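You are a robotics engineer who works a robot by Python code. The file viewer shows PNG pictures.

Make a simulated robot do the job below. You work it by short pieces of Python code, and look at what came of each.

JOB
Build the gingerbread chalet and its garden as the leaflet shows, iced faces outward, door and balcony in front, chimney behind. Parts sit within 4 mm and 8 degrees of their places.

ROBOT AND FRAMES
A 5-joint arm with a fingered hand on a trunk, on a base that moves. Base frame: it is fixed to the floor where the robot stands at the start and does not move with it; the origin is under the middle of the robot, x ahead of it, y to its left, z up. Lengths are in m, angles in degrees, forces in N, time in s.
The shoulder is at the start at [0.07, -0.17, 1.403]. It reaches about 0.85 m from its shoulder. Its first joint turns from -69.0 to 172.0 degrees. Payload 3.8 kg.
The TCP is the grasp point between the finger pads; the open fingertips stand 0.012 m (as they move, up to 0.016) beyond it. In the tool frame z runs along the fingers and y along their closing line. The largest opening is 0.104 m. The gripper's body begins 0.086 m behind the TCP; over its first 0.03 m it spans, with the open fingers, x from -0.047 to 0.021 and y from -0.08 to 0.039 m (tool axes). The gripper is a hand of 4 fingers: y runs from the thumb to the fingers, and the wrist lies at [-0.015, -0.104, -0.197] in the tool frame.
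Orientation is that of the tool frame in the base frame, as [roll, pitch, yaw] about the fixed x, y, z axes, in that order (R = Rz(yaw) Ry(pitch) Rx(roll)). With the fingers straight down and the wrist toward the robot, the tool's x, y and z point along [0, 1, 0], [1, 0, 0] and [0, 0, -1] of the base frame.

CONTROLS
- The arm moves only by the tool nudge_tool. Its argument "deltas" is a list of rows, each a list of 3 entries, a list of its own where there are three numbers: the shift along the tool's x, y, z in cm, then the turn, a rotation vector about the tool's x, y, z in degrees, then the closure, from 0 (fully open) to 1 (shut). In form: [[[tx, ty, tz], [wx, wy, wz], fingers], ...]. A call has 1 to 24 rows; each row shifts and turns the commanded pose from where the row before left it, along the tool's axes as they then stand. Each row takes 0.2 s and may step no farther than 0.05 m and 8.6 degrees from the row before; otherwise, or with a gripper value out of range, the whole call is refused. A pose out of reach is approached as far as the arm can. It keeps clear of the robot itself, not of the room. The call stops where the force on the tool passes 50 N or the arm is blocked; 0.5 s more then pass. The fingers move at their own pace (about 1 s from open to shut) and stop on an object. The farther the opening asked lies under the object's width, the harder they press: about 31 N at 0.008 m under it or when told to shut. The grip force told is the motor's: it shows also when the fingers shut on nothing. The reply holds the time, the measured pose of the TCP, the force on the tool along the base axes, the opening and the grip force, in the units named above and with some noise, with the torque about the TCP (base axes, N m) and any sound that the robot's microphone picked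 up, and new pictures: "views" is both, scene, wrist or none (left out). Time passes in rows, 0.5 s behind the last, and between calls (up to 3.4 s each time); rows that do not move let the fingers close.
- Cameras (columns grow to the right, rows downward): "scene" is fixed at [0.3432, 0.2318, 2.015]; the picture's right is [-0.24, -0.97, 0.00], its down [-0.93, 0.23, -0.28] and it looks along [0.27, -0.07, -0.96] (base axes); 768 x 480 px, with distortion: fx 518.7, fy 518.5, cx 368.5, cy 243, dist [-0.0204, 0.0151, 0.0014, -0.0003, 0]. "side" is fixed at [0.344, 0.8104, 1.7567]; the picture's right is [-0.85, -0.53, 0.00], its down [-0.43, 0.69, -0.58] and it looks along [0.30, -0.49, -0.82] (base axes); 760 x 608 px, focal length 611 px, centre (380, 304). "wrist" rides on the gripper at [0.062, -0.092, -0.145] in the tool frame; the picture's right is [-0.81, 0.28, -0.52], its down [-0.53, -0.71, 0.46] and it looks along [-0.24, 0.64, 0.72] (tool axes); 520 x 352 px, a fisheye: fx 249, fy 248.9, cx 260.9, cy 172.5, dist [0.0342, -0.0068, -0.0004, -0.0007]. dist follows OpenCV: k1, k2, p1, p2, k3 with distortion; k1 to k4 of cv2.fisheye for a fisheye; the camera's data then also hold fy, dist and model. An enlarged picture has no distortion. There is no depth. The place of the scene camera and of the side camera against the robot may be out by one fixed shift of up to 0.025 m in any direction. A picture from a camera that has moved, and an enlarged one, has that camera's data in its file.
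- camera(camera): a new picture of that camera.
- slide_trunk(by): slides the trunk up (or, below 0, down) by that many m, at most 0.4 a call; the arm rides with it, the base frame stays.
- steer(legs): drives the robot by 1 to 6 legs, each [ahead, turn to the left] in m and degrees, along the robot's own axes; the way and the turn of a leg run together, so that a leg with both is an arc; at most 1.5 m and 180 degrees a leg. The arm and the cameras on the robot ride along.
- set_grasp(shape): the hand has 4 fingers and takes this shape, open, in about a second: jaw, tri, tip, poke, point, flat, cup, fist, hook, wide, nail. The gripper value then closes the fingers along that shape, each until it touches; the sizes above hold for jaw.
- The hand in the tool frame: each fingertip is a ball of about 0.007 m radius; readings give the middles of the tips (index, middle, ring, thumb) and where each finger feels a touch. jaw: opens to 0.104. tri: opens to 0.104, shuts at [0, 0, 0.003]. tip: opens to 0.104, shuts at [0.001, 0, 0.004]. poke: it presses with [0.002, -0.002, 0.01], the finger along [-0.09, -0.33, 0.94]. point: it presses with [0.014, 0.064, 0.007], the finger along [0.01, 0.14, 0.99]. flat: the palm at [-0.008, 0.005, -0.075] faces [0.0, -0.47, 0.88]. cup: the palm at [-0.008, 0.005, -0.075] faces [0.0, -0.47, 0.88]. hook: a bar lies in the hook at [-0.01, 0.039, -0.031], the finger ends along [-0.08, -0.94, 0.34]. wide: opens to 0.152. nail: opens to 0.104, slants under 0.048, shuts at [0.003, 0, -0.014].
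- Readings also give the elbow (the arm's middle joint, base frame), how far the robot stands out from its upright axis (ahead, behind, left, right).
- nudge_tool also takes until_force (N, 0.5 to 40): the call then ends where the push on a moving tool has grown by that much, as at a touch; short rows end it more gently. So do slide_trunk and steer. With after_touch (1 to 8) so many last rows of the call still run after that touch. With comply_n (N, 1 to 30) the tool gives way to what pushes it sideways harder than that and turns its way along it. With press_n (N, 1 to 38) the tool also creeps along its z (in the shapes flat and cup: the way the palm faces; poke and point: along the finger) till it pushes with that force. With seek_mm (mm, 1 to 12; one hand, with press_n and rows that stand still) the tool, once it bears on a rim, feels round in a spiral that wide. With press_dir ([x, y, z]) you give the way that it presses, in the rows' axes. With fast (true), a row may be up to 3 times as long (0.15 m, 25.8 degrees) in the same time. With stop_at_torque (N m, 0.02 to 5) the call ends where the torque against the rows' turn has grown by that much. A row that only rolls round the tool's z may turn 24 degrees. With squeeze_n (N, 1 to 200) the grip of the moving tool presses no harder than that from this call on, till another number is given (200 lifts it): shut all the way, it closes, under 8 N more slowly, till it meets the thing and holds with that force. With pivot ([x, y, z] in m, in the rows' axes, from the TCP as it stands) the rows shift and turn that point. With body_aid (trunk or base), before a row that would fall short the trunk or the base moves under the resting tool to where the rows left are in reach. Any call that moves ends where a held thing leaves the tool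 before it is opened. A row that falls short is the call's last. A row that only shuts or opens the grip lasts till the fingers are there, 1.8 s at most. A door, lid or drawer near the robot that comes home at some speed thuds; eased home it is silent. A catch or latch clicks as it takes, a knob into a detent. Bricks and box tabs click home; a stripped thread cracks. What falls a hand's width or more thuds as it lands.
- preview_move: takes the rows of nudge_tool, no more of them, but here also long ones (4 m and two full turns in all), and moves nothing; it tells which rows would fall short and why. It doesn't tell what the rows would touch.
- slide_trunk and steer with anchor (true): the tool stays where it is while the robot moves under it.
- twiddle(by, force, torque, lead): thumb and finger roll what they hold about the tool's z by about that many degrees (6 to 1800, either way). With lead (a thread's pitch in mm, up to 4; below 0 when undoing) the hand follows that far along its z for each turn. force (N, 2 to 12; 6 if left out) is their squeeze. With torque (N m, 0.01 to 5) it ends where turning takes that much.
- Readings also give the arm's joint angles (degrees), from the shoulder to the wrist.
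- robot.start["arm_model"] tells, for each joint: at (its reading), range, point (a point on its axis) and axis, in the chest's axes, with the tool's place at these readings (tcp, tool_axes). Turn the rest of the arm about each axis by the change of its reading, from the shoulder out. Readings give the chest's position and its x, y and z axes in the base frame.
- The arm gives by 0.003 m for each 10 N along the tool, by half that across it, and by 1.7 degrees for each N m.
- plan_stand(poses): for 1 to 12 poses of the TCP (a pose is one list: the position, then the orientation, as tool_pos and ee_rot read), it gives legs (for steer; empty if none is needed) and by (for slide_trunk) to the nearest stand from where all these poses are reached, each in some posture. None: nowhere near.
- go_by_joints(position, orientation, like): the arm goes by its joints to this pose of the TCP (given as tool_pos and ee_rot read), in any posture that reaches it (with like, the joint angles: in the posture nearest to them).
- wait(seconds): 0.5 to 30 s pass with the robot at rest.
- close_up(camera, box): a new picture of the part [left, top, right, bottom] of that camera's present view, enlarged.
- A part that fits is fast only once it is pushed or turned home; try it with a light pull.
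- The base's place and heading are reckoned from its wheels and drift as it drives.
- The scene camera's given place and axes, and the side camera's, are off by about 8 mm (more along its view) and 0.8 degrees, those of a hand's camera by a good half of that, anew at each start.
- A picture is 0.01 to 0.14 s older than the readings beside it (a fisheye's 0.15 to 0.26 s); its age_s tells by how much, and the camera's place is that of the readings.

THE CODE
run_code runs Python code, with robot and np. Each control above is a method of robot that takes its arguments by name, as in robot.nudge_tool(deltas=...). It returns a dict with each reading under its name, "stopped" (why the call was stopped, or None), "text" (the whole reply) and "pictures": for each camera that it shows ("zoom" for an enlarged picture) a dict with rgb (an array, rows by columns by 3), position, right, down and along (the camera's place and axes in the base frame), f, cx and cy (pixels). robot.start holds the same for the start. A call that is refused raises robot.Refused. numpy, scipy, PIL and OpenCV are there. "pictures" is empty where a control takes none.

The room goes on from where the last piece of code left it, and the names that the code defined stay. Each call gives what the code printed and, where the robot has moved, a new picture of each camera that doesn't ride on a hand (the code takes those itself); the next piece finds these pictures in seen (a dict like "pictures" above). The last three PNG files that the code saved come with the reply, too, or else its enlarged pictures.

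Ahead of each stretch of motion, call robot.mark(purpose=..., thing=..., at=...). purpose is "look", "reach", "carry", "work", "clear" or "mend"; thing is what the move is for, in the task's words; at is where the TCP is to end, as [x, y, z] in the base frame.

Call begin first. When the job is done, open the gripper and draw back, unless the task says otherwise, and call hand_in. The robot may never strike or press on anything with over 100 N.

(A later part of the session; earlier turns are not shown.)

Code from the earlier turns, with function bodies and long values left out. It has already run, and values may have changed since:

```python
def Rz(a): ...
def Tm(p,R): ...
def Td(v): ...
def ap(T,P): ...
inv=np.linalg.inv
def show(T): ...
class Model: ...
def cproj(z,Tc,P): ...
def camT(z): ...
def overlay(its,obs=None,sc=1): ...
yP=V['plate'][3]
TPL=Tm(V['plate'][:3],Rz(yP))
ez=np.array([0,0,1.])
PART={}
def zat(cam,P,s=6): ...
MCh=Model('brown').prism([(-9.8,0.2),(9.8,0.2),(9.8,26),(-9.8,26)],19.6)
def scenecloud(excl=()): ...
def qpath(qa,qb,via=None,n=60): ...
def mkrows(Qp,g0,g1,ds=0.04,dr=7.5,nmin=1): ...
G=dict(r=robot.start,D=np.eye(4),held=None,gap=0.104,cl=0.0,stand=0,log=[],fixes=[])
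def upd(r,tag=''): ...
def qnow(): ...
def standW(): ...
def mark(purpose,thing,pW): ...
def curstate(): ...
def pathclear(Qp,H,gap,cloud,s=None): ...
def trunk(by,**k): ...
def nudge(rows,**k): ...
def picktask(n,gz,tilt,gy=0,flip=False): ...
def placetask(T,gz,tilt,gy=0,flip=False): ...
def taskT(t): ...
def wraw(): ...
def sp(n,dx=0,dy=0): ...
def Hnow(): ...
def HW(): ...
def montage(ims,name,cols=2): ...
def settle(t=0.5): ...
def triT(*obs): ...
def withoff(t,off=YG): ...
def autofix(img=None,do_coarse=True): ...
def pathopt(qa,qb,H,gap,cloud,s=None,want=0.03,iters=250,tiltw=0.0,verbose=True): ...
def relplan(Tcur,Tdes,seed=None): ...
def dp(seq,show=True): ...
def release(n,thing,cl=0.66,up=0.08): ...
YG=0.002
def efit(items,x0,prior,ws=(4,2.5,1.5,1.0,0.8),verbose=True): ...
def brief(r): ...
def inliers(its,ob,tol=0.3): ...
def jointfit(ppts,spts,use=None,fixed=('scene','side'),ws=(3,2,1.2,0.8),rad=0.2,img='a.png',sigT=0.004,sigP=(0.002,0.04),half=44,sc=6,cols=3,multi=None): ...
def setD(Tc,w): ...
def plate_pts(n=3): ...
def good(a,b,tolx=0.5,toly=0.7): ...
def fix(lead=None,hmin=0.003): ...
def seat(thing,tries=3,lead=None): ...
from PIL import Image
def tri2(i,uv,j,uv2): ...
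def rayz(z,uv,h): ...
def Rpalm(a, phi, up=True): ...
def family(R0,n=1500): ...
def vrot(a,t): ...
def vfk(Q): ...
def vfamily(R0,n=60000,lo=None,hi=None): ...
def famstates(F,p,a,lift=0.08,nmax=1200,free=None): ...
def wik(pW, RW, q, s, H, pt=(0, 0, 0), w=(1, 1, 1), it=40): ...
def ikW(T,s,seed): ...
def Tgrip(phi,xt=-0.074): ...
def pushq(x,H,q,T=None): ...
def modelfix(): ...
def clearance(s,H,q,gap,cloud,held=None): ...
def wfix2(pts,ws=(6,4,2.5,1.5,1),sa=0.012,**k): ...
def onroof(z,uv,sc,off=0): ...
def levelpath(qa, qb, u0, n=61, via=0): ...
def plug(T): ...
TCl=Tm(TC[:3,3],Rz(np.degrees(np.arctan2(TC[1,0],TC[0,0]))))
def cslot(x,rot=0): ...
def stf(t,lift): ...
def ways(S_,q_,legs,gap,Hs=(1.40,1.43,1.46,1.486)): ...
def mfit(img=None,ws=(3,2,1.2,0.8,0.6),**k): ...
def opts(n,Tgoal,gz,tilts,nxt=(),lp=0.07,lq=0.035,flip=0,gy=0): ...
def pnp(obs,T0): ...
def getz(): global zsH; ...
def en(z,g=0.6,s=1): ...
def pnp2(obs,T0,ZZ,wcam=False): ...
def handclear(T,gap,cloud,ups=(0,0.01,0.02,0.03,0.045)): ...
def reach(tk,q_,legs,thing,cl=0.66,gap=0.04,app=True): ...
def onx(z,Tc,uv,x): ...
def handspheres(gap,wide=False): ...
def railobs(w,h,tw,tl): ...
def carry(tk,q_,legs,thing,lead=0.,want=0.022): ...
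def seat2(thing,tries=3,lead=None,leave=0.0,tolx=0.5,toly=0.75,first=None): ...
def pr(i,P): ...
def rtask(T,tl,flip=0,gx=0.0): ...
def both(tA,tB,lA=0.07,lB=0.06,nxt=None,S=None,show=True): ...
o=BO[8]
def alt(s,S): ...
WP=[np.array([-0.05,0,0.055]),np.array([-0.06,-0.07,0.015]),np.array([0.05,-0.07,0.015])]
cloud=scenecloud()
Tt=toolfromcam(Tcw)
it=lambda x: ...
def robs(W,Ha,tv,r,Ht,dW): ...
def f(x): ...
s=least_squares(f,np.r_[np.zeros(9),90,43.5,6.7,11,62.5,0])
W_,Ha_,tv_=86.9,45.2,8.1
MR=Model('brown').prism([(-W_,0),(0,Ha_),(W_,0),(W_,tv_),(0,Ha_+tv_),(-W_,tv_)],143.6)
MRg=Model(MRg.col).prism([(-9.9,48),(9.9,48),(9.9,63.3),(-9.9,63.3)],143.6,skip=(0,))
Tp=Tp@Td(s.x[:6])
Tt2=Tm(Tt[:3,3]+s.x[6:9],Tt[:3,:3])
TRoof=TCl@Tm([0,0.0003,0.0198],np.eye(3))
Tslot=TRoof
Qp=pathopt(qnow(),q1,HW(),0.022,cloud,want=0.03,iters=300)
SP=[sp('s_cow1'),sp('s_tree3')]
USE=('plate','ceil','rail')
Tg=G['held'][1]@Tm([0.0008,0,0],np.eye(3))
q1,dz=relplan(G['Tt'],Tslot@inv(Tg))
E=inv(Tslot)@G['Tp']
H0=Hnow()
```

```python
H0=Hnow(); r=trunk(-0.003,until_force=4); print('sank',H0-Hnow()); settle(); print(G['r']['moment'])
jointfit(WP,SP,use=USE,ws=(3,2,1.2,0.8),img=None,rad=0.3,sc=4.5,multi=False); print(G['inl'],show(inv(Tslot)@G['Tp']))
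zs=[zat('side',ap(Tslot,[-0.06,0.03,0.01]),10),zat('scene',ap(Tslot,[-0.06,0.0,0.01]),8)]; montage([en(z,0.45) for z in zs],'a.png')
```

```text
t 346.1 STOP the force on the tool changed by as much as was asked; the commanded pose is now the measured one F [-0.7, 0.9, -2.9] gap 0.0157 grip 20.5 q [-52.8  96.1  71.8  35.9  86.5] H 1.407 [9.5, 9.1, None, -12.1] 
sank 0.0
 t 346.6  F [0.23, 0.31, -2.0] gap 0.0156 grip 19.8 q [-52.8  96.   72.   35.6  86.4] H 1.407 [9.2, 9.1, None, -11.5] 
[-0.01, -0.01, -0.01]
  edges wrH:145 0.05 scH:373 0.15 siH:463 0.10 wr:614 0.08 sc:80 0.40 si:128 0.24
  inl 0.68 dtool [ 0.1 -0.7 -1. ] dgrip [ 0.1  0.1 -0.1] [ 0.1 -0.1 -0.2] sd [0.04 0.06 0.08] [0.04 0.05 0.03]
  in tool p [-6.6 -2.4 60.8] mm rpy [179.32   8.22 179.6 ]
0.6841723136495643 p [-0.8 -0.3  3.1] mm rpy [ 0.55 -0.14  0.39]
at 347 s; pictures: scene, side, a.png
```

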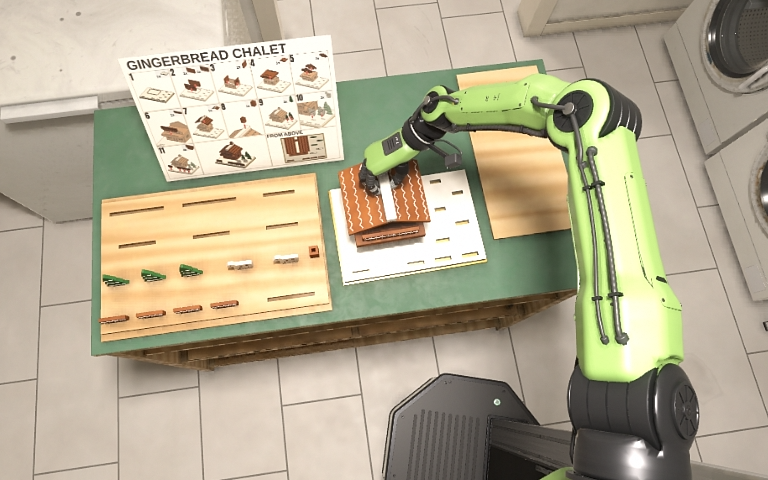

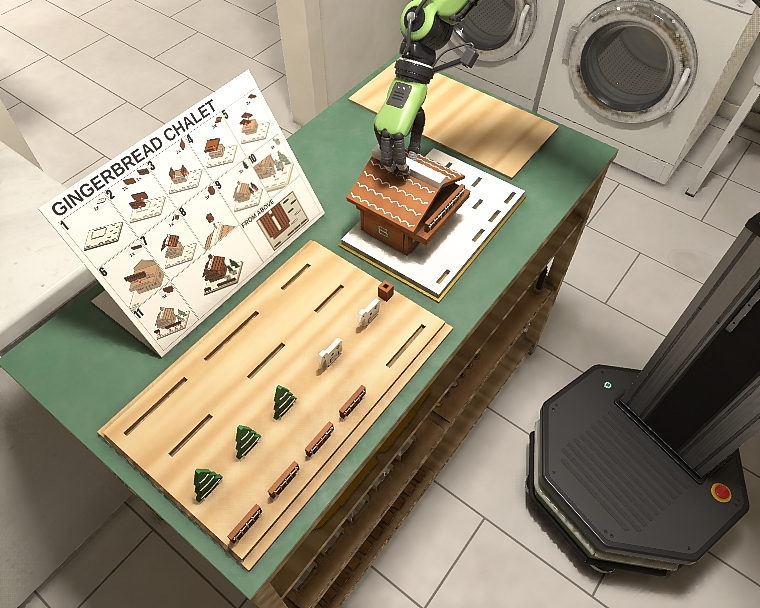

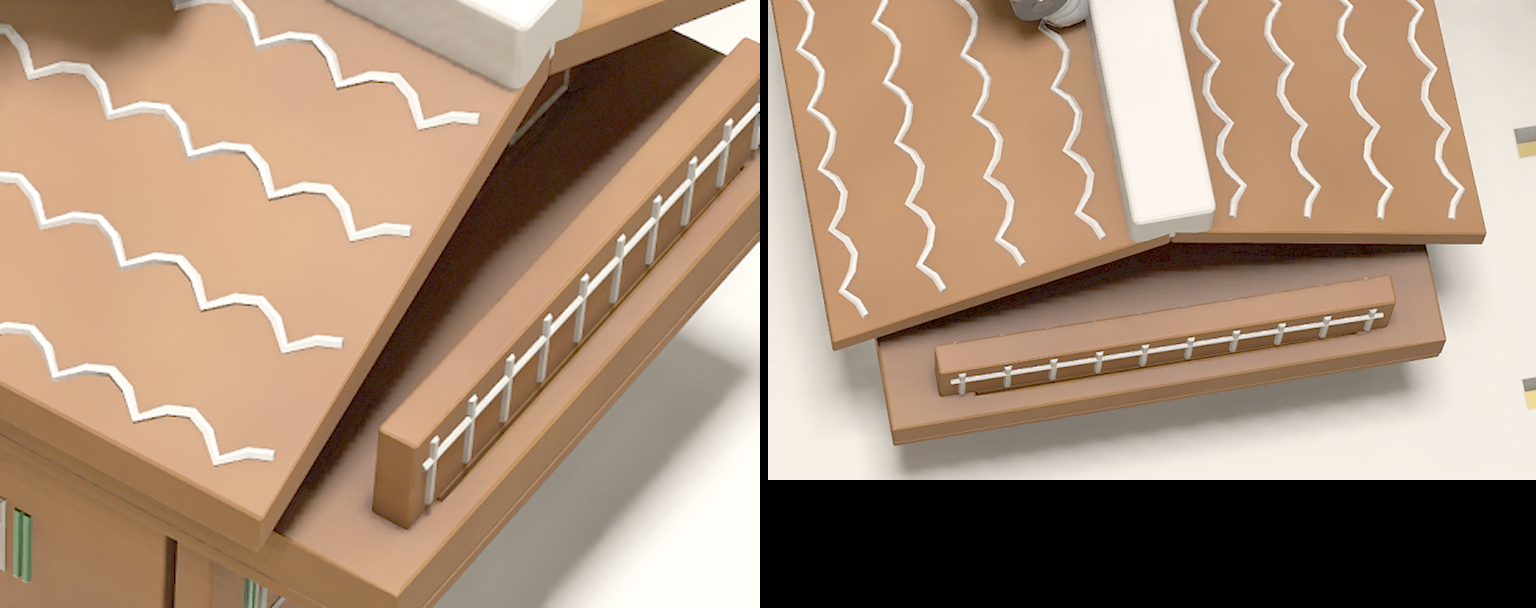

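```python
release('roof','roof',cl=0.6,up=0.07); trunk(1.486-Hnow())
def checkroof(img='a.png'):
    T0=PART['roof']['T']; zs=[zat(c,ap(T0,[0,0,0.03]),4.5) for c in('scene','side')]
    it=lambda x:[(z,camT(z),M,T0@Td(x),[(o_,T0@Td(x))]) for z in zs for M,o_ in ((MR,MRg),(MRg,MR))]
    x,ob,cov=efit(it,np.zeros(6),lambda x:x/[0.003,0.003,0.003,0.03,0.03,0.03],ws=(4,3,2,1.2,0.8)); PART['roof']['T']=T0@Td(x); print('roof',show(inv(TRoof)@PART['roof']['T']))
    if img: montage(overlay(it(x)),img)
checkroof()
TRf=PART['roof']['T']; ZZ=[(z,camT(z)) for z in (zat('scene',ap(TRf,[0.04,0,0.07]),16),zat('side',ap(TRf,[0.04,0,0.07]),16))]; montage([en(z,0.8) for z,_ in ZZ],'b.png')
Tch=PART['chim']['T']; ZC=[(z,camT(z)) for z in (zat('scene',ap(Tch,[0,0,0.013]),20),zat('side',ap(Tch,[0,0,0.013]),20))]; montage([en(z,0.6) for z,_ in ZC],'c.png')
```

```text
t 348.1  F [-0.04, -0.04, -0.48] gap 0.0411 grip 0.0 q [-52.9  96.   72.   35.5  86.4] H 1.407  
 t 349.5  F [-0.4, 0.1, -1.1] gap 0.0418 grip 0.1 q [-52.8  96.   71.9  35.7  86.4] H 1.486  
  edges sc:353 0.15 si:513 0.20
roof p [-0.2 -0.2  1.7] mm rpy [ 0.08 -0.42  0.27]
at 350 s; pictures: scene, side, a.png, b.png, c.png
```

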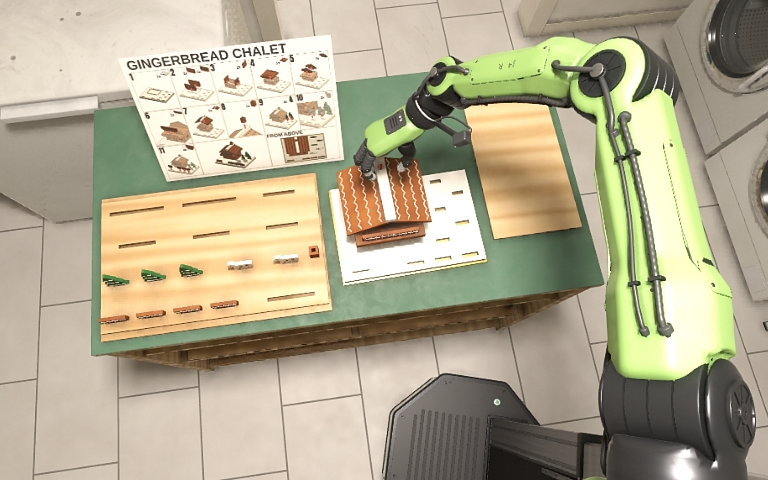

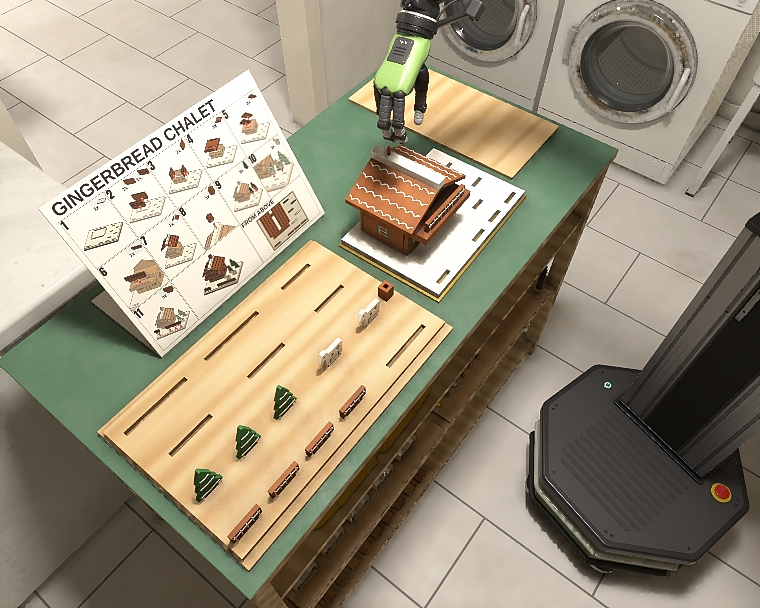

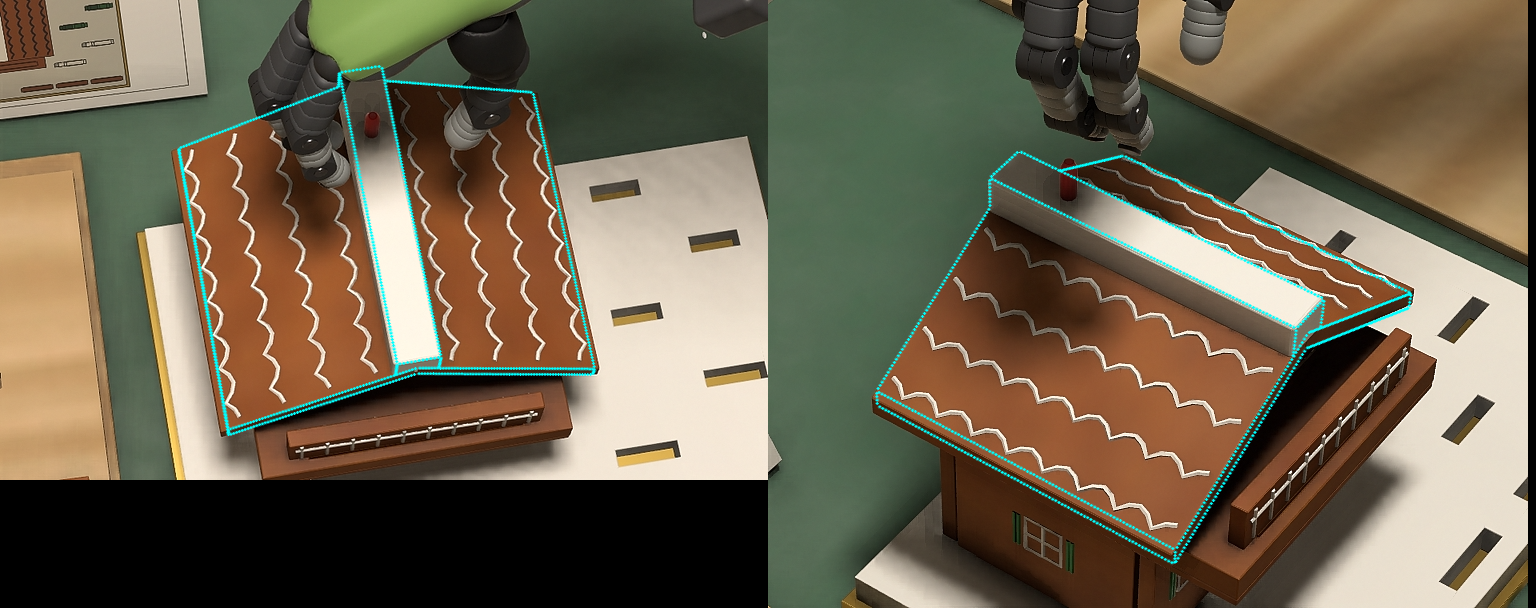

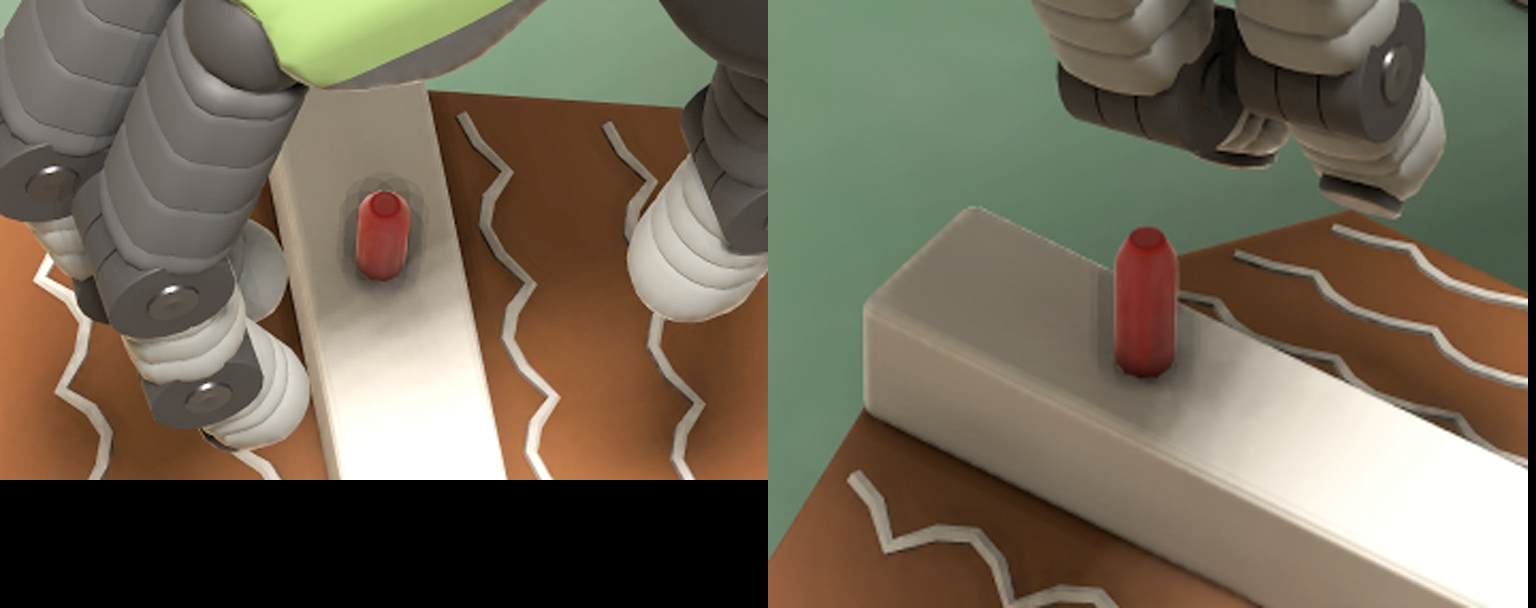

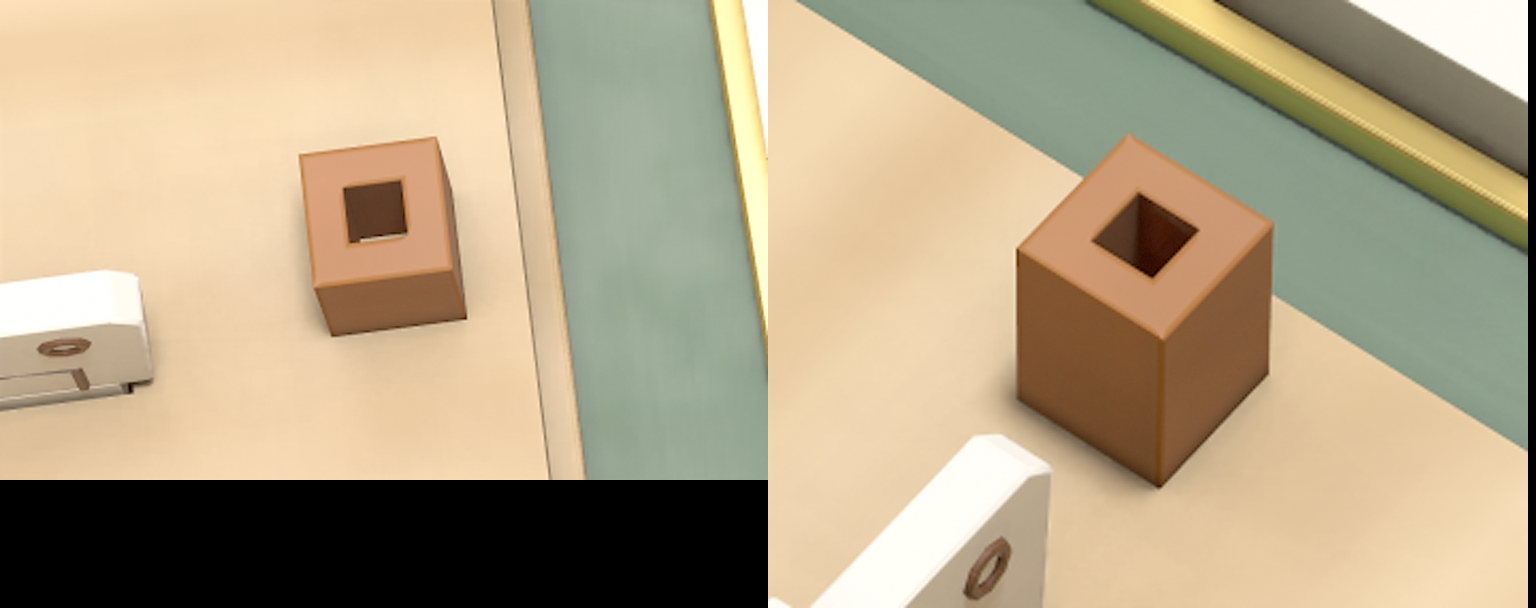

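```python
import inspect
print(standW(),qnow(),Hnow(),G['Tt'].round(4))
for n,p in PART.items(): print(n,p['kind'],p['where'],show(inv(TPL)@p['T']))
a=robot.camera(camera='scene')['pictures']['scene']; b=robot.camera(camera='side')['pictures']['side']; w=wraw()
Image.fromarray(a['rgb']).save('a.png'); Image.fromarray(b['rgb']).save('b.png'); Image.fromarray(en(w,0.8,2)).save('c.png')
print(vars(MCh).keys())
```

```text
[ 0.0807 -0.0471 67.4219] [-52.8  96.   71.9  35.7  86.4] 1.4862 [[-0.9874  0.0762 -0.1388  0.7294]
 [ 0.0725  0.9969  0.031   0.0865]
 [ 0.1408  0.0205 -0.9898  1.015 ]
 [ 0.      0.      0.      1.    ]]
wfront wall placed p [-10.5  50.9  -0.1] mm rpy [-0.02 -0.15  0.04]
wback wall placed p [91.1 49.   0. ] mm rpy [   0.11    0.25 -179.86]
sideA side placed p [ 39.7 -17.3  -0.4] mm rpy [-0.42  1.15 89.74]
sideB side placed p [ 41.  115.9  -0.6] mm rpy [  0.12  -0.16 -90.  ]
rail rail placed p [-45.2  51.2  76.9] mm rpy [-0.24  0.16 -0.37]
f1 fence rack p [-111.3  655.2    1.2] mm rpy [ 0.    0.   -1.68]
f2 fence rack p [-113.7  577.2    1.5] mm rpy [ 0.    0.   -1.68]
f3 fence rack p [-116.1  499.2    1.5] mm rpy [ 0.    0.   -1.68]
f4 fence rack p [-118.5  421.3    1.7] mm rpy [ 0.    0.   -1.68]
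g1 gable placed p [86.3 51.1 76.4] mm rpy [  -0.05   -0.39 -179.98]
g2 gable placed p [-7.7 51.5 77.2] mm rpy [-0.34 -0.43 -0.04]
t1 tree rack p [-31.8 647.8   2.1] mm rpy [-0.    0.   -1.68]
t2 tree rack p [-34.3 567.8   2.5] mm rpy [ 0.    0.   -1.68]
t3 tree rack p [-36.7 487.8   2.4] mm rpy [ 0.    0.   -1.68]
cow1 cow rack p [-39.9 372.5   2. ] mm rpy [-0.   -0.   -1.68]
cow2 cow rack p [-43.1 273.2   2.8] mm rpy [-0.   -0.   -1.68]
ceil ceil placed p [39.5 50.3 61. ] mm rpy [-0.18 -0.05  0.12]
roof roof placed p [39.2 50.5 82.5] mm rpy [ 0.08 -0.42  0.39]
chim chim rack p [-34.9 216.9   0. ] mm rpy [ 0.    0.01 -1.75]
dict_keys(['E', 'F', 'col', '_s', '_p'])
at 350 s; pictures: a.png, b.png, c.png
```

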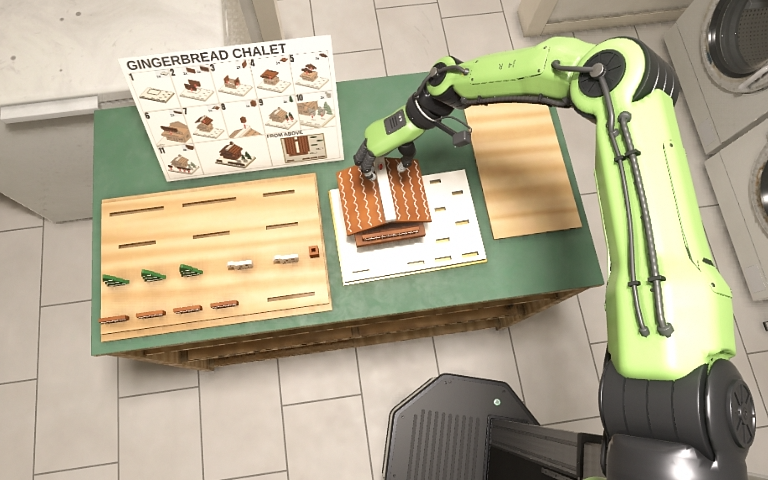

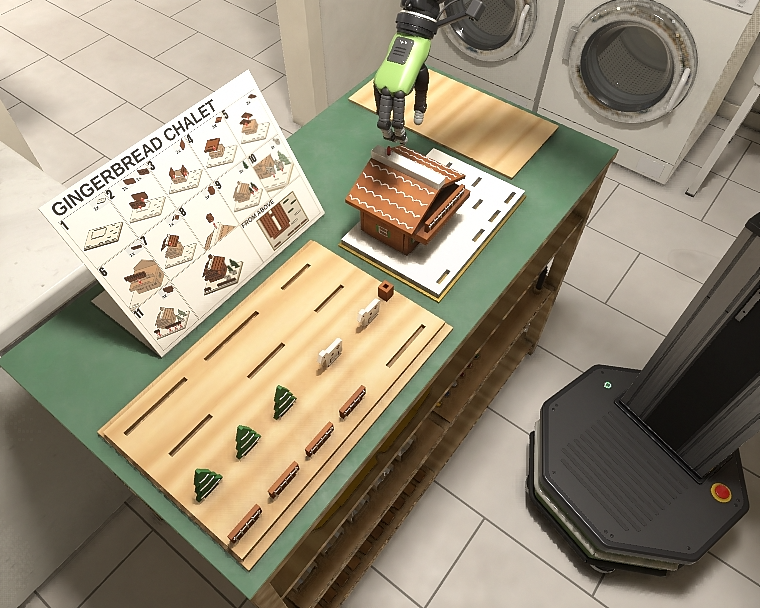

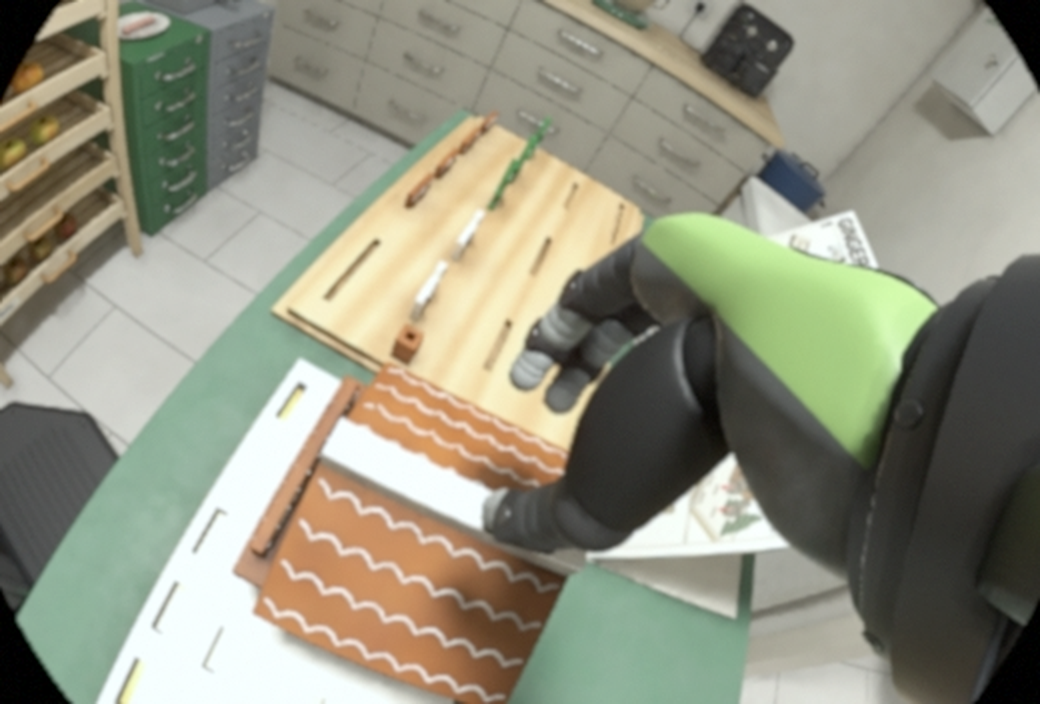

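```python
autofix(None,False); print(G['Tt'].round(4))
TRf=PART['roof']['T']
pg=ap(TRf,[0.04,0,0.07])
z0=zat('scene',pg); z1=zat('side',pg); z2=zat('scene',ap(PART['chim']['T'],[0,0,0.013])); z3=zat('side',ap(PART['chim']['T'],[0,0,0.013]))
print(z0['rgb'].shape,z1['rgb'].shape)
montage([en(z0,0.8),en(z1,0.8)],'a.png'); montage([en(z2,0.8),en(z3,0.8)],'b.png')
l=robot.close_up(camera='scene',box=[195,85,345,175])['pictures']['zoom']
Image.fromarray(l['rgb']).save('c.png')
```

```text
wfix n 1113 med 0.10 x [-0.6 -0.6  2. ] [0.04 0.06 0.07] sd [0.07 0.12 0.1 ]
[[-0.9872  0.0773 -0.1397  0.7295]
 [ 0.0736  0.9968  0.0314  0.0858]
 [ 0.1417  0.0207 -0.9897  1.0941]
 [ 0.      0.      0.      1.    ]]
(480, 768, 3) (608, 760, 3)
at 350 s; pictures: a.png, b.png, c.png
```

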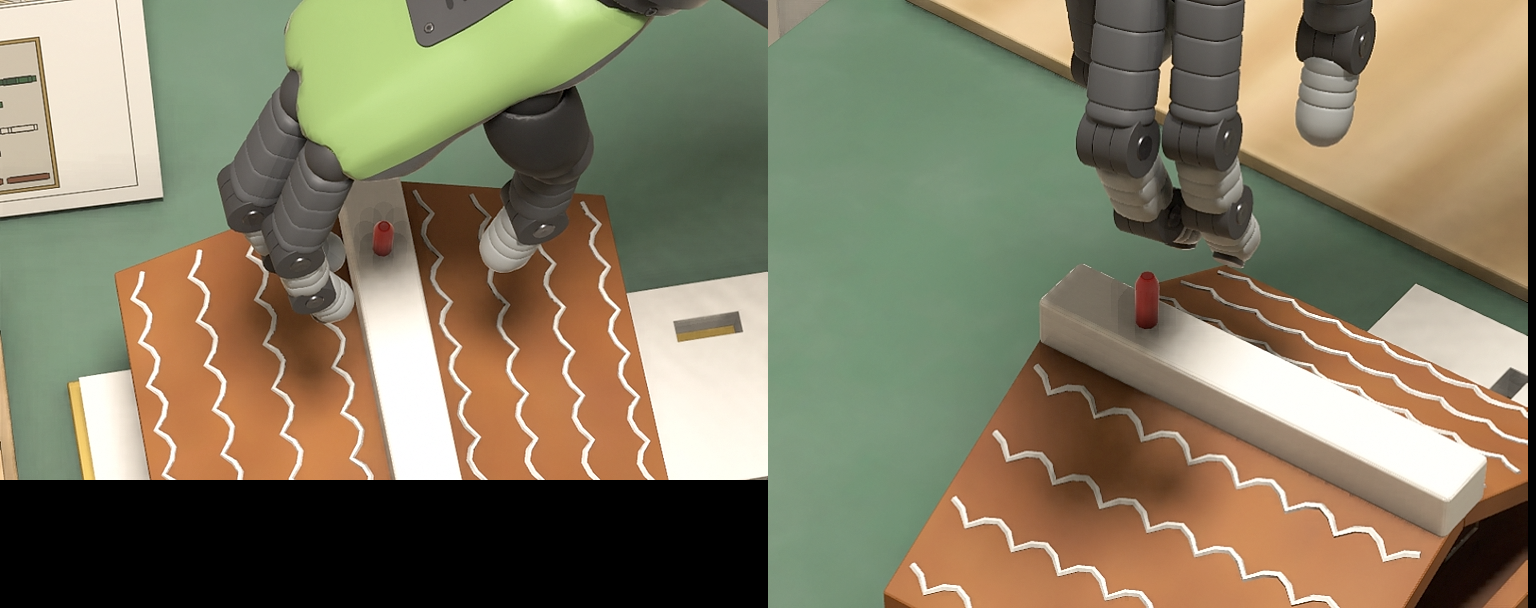

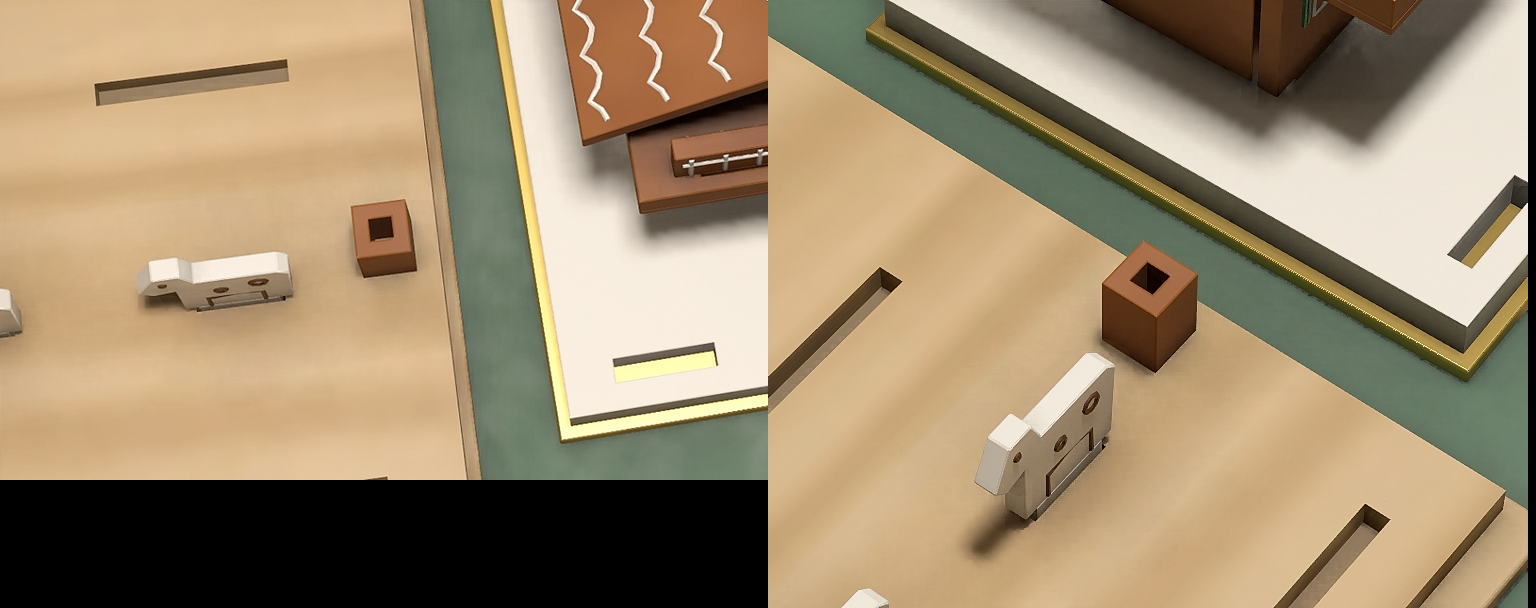

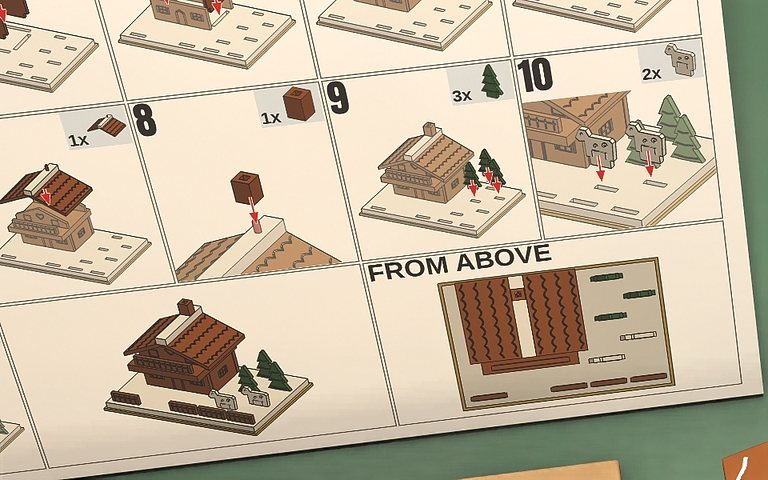

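```python
def crop(z,u,v,h=50,s=7,g=0.8):
    im=en(z,g)[int(v-h):int(v+h),int(u-h):int(u+h)]; return np.array(Image.fromarray(im).resize((2*h*s,2*h*s),Image.BICUBIC))
montage([crop(z0,384,240),crop(z1,379,300)],'a.png')
Pt=triT((z0,camT(z0),(383.5,226)),(z1,camT(z1),(379.5,275))); print(ap(inv(TRf),Pt)*1000, ap(inv(TPL),Pt)*1000)
print(cproj(z0,camT(z0),Pt[None]),cproj(z1,camT(z1),Pt[None]))
```

```text
[39.8188  0.9632 81.3979] [ 78.4374  51.5848 164.186 ]
[[383.3429 225.6002]] [[379.9218 275.2615]]
at 350 s; pictures: a.png
```

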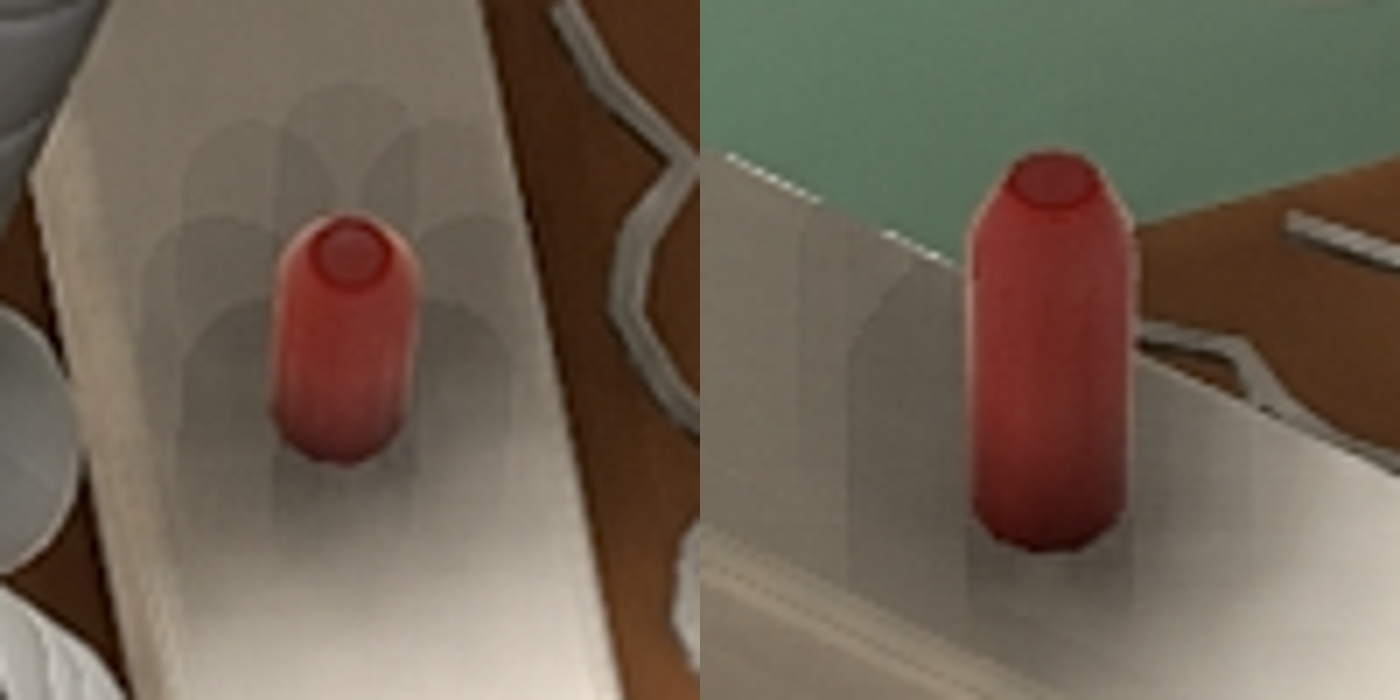

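```python
Pt=triT((z0,camT(z0),(383.6,225.9)),(z1,camT(z1),(378.9,275.2))); Pb=triT((z0,camT(z0),(381.9,246.9)),(z1,camT(z1),(378.4,319.8)))
for P in (Pt,Pb): print((ap(inv(TRf),P)*1000).round(2),(ap(inv(TPL),P)*1000).round(2))
print('dia',23.5/z1['f']*np.linalg.norm(Pt-camT(z1)[:3,3])*1000,20/z0['f']*np.linalg.norm(Pt-camT(z0)[:3,3])*1000)
print(show(inv(TPL)@TRf))
its=[(z,camT(z),MR,TRf,[]) for z in (z0,z1)]+[(z,camT(z),MCh,PART['chim']['T'],[]) for z in (z2,z3)]
montage(overlay(its),'a.png')
```

```text
[40.02  0.9  81.15] [ 78.64  51.53 163.94]
[39.88  0.86 64.56] [ 78.63  51.51 147.35]
dia 7.033357738266144 6.7835443824681345
p [39.2 50.5 82.5] mm rpy [ 0.08 -0.42  0.39]
at 350 s; pictures: a.png
```

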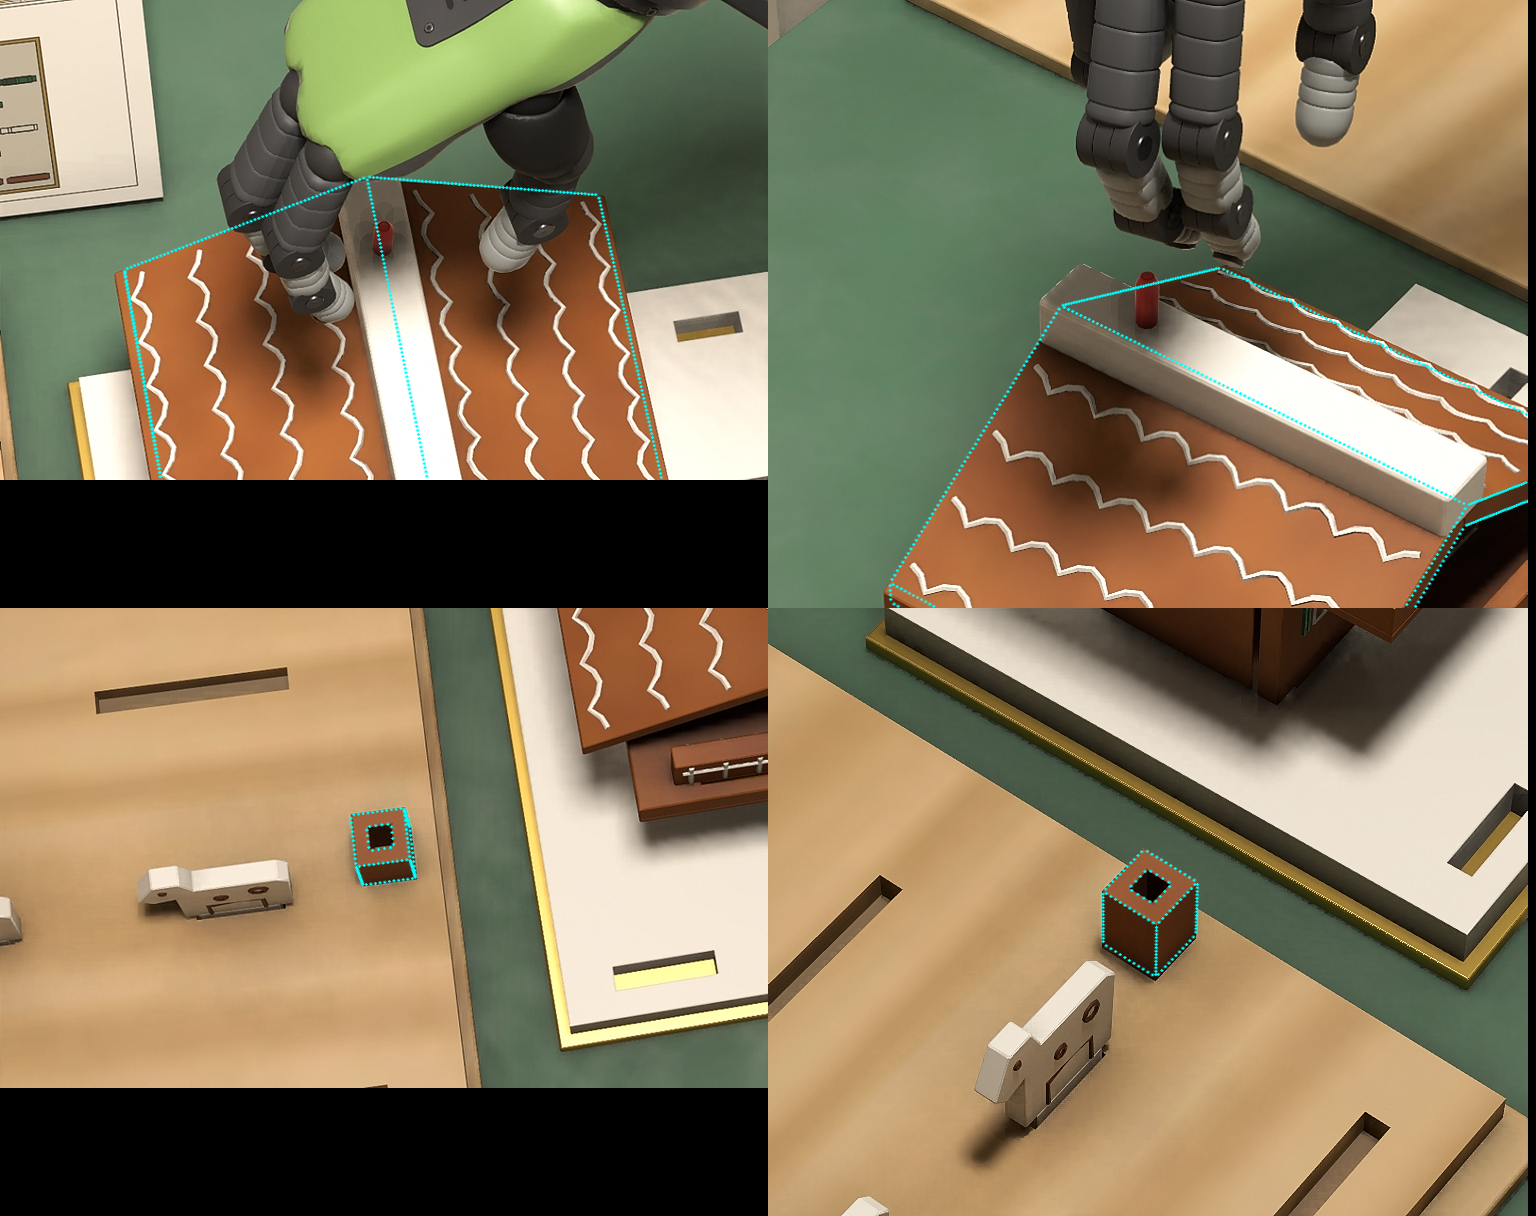

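```python
print(G['r']['fingertips'])
Tpeg=Tm(Pb,TRf[:3,:3]); 
Tpeg=Tm(Pb,Rz(yP))
cloud=scenecloud(('chim',))
Tch=PART['chim']['T']
def rotT(T,a): return T@Tm(np.zeros(3),Rz(a))
TR1={tl:stf(withoff(picktask('t1',0.04,tl),YG),0.07) for tl in (0,-20,-35)}
print({k:len(v['S']) for k,v in TR1.items()})
for ra in (0,90):
  for tl in (0,-15,-30,15):
    tA=placetask(rotT(Tch,ra),0.016,tl); 
    hc=handclear(taskT(tA),0.035,cloud)
    A=stf(tA,0.12)
    for rb in (0,90):
        tB=placetask(rotT(Tpeg,rb),0.016,tl); B=stf(tB,0.035)
        if len(A['S']) and len(B['S']):
            t,i=dp([curstate(),A,B,TR1[-20]],False); print(ra,rb,tl,hc,'total %.1f'%t,A['S'][i[1]].round(2),A['q'][i[1]].round(0),A['H'][i[1]].round(2),B['S'][i[2]].round(2),B['q'][i[2]].round(0),B['H'][i[2]].round(2),A['C'][i[1]].round(1),B['C'][i[2]].round(1))
        else: print(ra,rb,tl,hc,len(A['S']),len(B['S']))
```

```text
[[0.0088, 0.0278, 0.0035], [-0.0093, 0.0264, 0.0039], [-0.0248, -0.0068, -0.0551], [-0.0003, -0.0295, 0.0028]]
{0: 253, -20: 229, -35: 504}
0 0 0 (np.float64(28.8), np.int64(36), np.str_('cow2')) total 24.9 [ 0.15  0.55 28.  ] [-57.  86. 106. -36. 114.] 1.35 [ 0.15  0.55 24.  ] [-59.  99.  67.   6. 122.] 1.43 1.6 2.7
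0 90 0 (np.float64(28.8), np.int64(36), np.str_('cow2')) total 30.8 [ 0.14  0.16 60.  ] [-18.  39. 117. -88.  82.] 1.35 [ 0.1  0.1 56. ] [-55.  96.  71.  36.  71.] 1.44 4.6 1.9
0 0 -15 (np.float64(24.9), np.int64(41), np.str_('cow2')) total 31.2 [ 0.2  0.7 20. ] [-57.  85.  98. -35.  98.] 1.36 [ 0.2  0.7 32. ] [-60.  81.  42.  16. 104.] 1.44 2.6 5.7
0 90 -15 (np.float64(24.9), np.int64(41), np.str_('cow2')) total 28.3 [ 0.09 -0.02 80.  ] [  4.  39.  86. -98.  76.] 1.36 [ 0.09 -0.02 60.  ] [-50.  99.  87.   7.  70.] 1.43 4.8 1.6
0 0 -30 (np.float64(19.2), np.int64(41), np.str_('cow2')) total 28.9 [ 0.09  0.29 60.  ] [-19.  46. 104. -98.  66.] 1.36 [ 0.09  0.29 36.  ] [  5.  45.  90. -82.  32.] 1.45 2.0 5.0
0 90 -30 (np.float64(19.2), np.int64(41), np.str_('cow2')) total 29.2 [ 0.12  0.25 64.  ] [ -20.   45.  109. -104.   70.] 1.36 [ 0.    0.02 64.  ] [-44.  86.  73.   8.  51.] 1.44 2.6 2.1
0 0 15 (np.float64(10.8), np.int64(56), np.str_('roof')) total 21.9 [ 0.07  0.35 40.  ] [-58. 102. 112. -39. 149.] 1.3 [ 0.07  0.35 36.  ] [-54.  97.  75.   2. 138.] 1.43 0.8 1.3
0 90 15 (np.float64(10.8), np.int64(56), np.str_('roof')) total 30.5 [ 0.13  0.1  64.  ] [-22.  41. 114. -72.  98.] 1.36 [ 0.13  0.1  64.  ] [-59.  88.  60.  55.  79.] 1.45 4.2 3.7
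90 0 0 (np.float64(2.9), np.int64(5), np.str_('cow2')) total 24.3 [ 0.09 -0.02 76.  ] [-53.  98.  92.   3.  92.] 1.3 [ 0.12  0.52 32.  ] [-60.  93.  62.   7. 124.] 1.45 1.2 3.0
90 90 0 (np.float64(2.9), np.int64(5), np.str_('cow2')) total 20.5 [ 0.05 -0.1  84.  ] [-53. 101.  78.  12. 101.] 1.27 [ 0.05 -0.1  80.  ] [-53.  89.  54.  39.  84.] 1.43 1.5 2.9
90 0 -15 (np.float64(2.8), np.int64(5), np.str_('cow2')) total 27.1 [ 0.09 -0.02 80.  ] [-51.  89.  99. -19.  77.] 1.33 [ 0.16  0.67 40.  ] [-60.  76.  36.  18. 107.] 1.45 1.3 6.2
90 90 -15 (np.float64(2.8), np.int64(5), np.str_('cow2')) total 19.1 [ 0.04 -0.16 76.  ] [-57. 129.  84.  -3. 114.] 1.2 [ 0.04 -0.16 80.  ] [-52.  92.  68.  14.  79.] 1.44 2.0 1.8
90 0 -30 (np.float64(-0.9), np.int64(18), np.str_('cow2')) total 25.4 [ 0.05 -0.13 92.  ] [-55.  95.  91. -30.  83.] 1.3 [ 0.14  0.13 52.  ] [ -4.  46. 102. -99.  49.] 1.45 0.6 5.1
90 90 -30 (np.float64(-0.9), np.int64(18), np.str_('cow2')) total 19.4 [ 0.05 -0.13 88.  ] [-58. 104.  93. -30.  91.] 1.28 [ 0.04 -0.19 80.  ] [-48.  92.  79.  -9.  69.] 1.42 0.9 1.4
90 0 15 (np.float64(3.2), np.int64(0), np.str_('cow2')) total 21.1 [ 0.09 -0.02 80.  ] [-52.  92.  79.  26.  99.] 1.3 [ 0.09  0.26 40.  ] [-56.  98.  88. -15. 142.] 1.45 1.7 0.8
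90 90 15 (np.float64(3.2), np.int64(0), np.str_('cow2')) total 20.7 [ 0.09 -0.02 80.  ] [-52.  92.  79.  26.  99.] 1.3 [ 0.09 -0.02 76.  ] [-55.  86.  49.  59.  87.] 1.42 1.7 3.6
at 350 s; pictures: none, as the robot has not moved
```

```python
print(handspheres(0.035).round(3).shape)
OO={}
for tl in (0,5,10,15,20):
    tA=withoff(placetask(Tch,0.017,tl),0.0012); tB=withoff(placetask(Tpeg,0.017,tl),0.0012)
    print(tl,handclear(taskT(tA),0.035,cloud)); OO[tl]=both(tA,tB,0.17,0.04,TR1[-20])
```

```text
(72, 4)
0 (np.float64(28.5), np.int64(36), np.str_('cow2'))
  both 26.2 [ 0.15   0.551 20.   ] [-61. 107. 111. -38. 129.] 1.312 2.3 [-60. 105.  69.   6. 126.] 1.414 2.9 [[0.6117, 31.74], [0.0, -79.23]]
5 (np.float64(28.3), np.int64(35), np.str_('roof'))
  both 24.3 [ 0.144  0.492 24.   ] [-59. 105. 116. -41. 133.] 1.304 1.5 [-57. 101.  75.   2. 127.] 1.434 1.8 [[0.5509, 31.62], [0.0, -75.12]]
10 (np.float64(19.7), np.int64(56), np.str_('roof'))
  both 22.6 [ 0.14   0.462 24.   ] [-56. 105. 118. -39. 136.] 1.288 0.9 [-55. 100.  77.   3. 129.] 1.426 1.5 [[0.5205, 31.55], [0.0, -75.05]]
15 (np.float64(11.1), np.int64(56), np.str_('roof'))
  both 22.3 [ 0.068  0.349 36.   ] [-59. 113. 113. -39. 156.] 1.282 1.3 [-54.  97.  75.   2. 139.] 1.427 1.3 [[0.4098, 48.52], [0.0, -80.02]]
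20 (np.float64(2.7), np.int64(56), np.str_('roof'))
  both 22.1 [ 0.068  0.349 36.   ] [-53. 103. 113. -35. 148.] 1.272 0.6 [-50.  94.  73.   7. 137.] 1.42 1.7 [[0.4098, 48.52], [0.0, -80.02]]
at 350 s; pictures: none, as the robot has not moved
```

```python
o=OO[10]; tkA=withoff(placetask(Tch,0.017,10),0.0012)
cloud=scenecloud()
ways(o['S'],o['qa'],o['legs'],0.104,Hs=(1.486,))
```

```text
1.486 drive first (np.float64(0.058), 'hand-roof', 0.357) (np.float64(0.057), 'hand-roof') | arm first (np.float64(0.048), 'hand-roof') (np.float64(0.102), 'hand-roof', 0.357)
at 350 s; pictures: none, as the robot has not moved
```

```python
print(set(cloud[1]))
mark('reach','chimney',tkA['p'])
upd(robot.set_grasp(shape='tip')); G['cl']=0
reach(tkA,o['qa'],o['legs'],'chimney',cl=0.64,gap=0.05,app=False)
print(standW(),qnow(),Hnow(),G['r']['fingertips'])
```

```text
{np.str_('sideB'), np.str_('leaflet'), np.str_('f2'), np.str_('cow2'), np.str_('g1'), np.str_('t3'), np.str_('wfront'), np.str_('sideA'), np.str_('f1'), np.str_('g2'), np.str_('f3'), np.str_('t2'), np.str_('cow1'), np.str_('rail'), np.str_('wback'), np.str_('t1'), np.str_('ceil'), np.str_('f4'), np.str_('roof'), np.str_('chim')}
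 t 357.1  F [0.2, 0.5, -0.3] gap 0.1018 grip 0.1 q [-52.8  96.1  71.9  35.8  86.4] H 1.486  
 stand [ 0.1411  0.456  24.0567]
  coarse -2.0 2.0 -0.3 score 19.8 next 16.7 n 593
  wfix n 936 med 0.15 x [ 0.7 -1.6 -1. ] [0.62 0.05 0.22] sd [0.1  0.07 0.21]
  path via [0. 0. 0. 0. 0. 0. 0. 0. 0. 0.] pen 0.000 (np.float64(0.062), 'hand-roof')
 t 359.3  F [-1.0, -0.6, 0.6] gap 0.0382 grip 0.1 q [-56.6 106.5 119.2 -40.5 136.5] H 1.486  
 t 359.8  F [-0.12, -0.04, 0.03] gap 0.0382 grip 0.1 q [-56.6 106.5 119.1 -40.4 136.4] H 1.486  
  wfix n 1584 med 0.19 x [ 0.1  3.  -0.9] [-0.09  0.09 -0.1 ] sd [0.11 0.16 0.13]
  off [ -0.4   0.9 199.9]
[ 0.1402  0.4609 23.8839] [-56.6 106.5 119.1 -40.4 136.4] 1.4862 [[0.0, 0.0245, 0.0043], [-0.0084, -0.0041, -0.0476], [-0.0248, -0.0068, -0.0551], [-0.0002, -0.0269, 0.0031]]
at 360 s; pictures: scene, side, z.png
```

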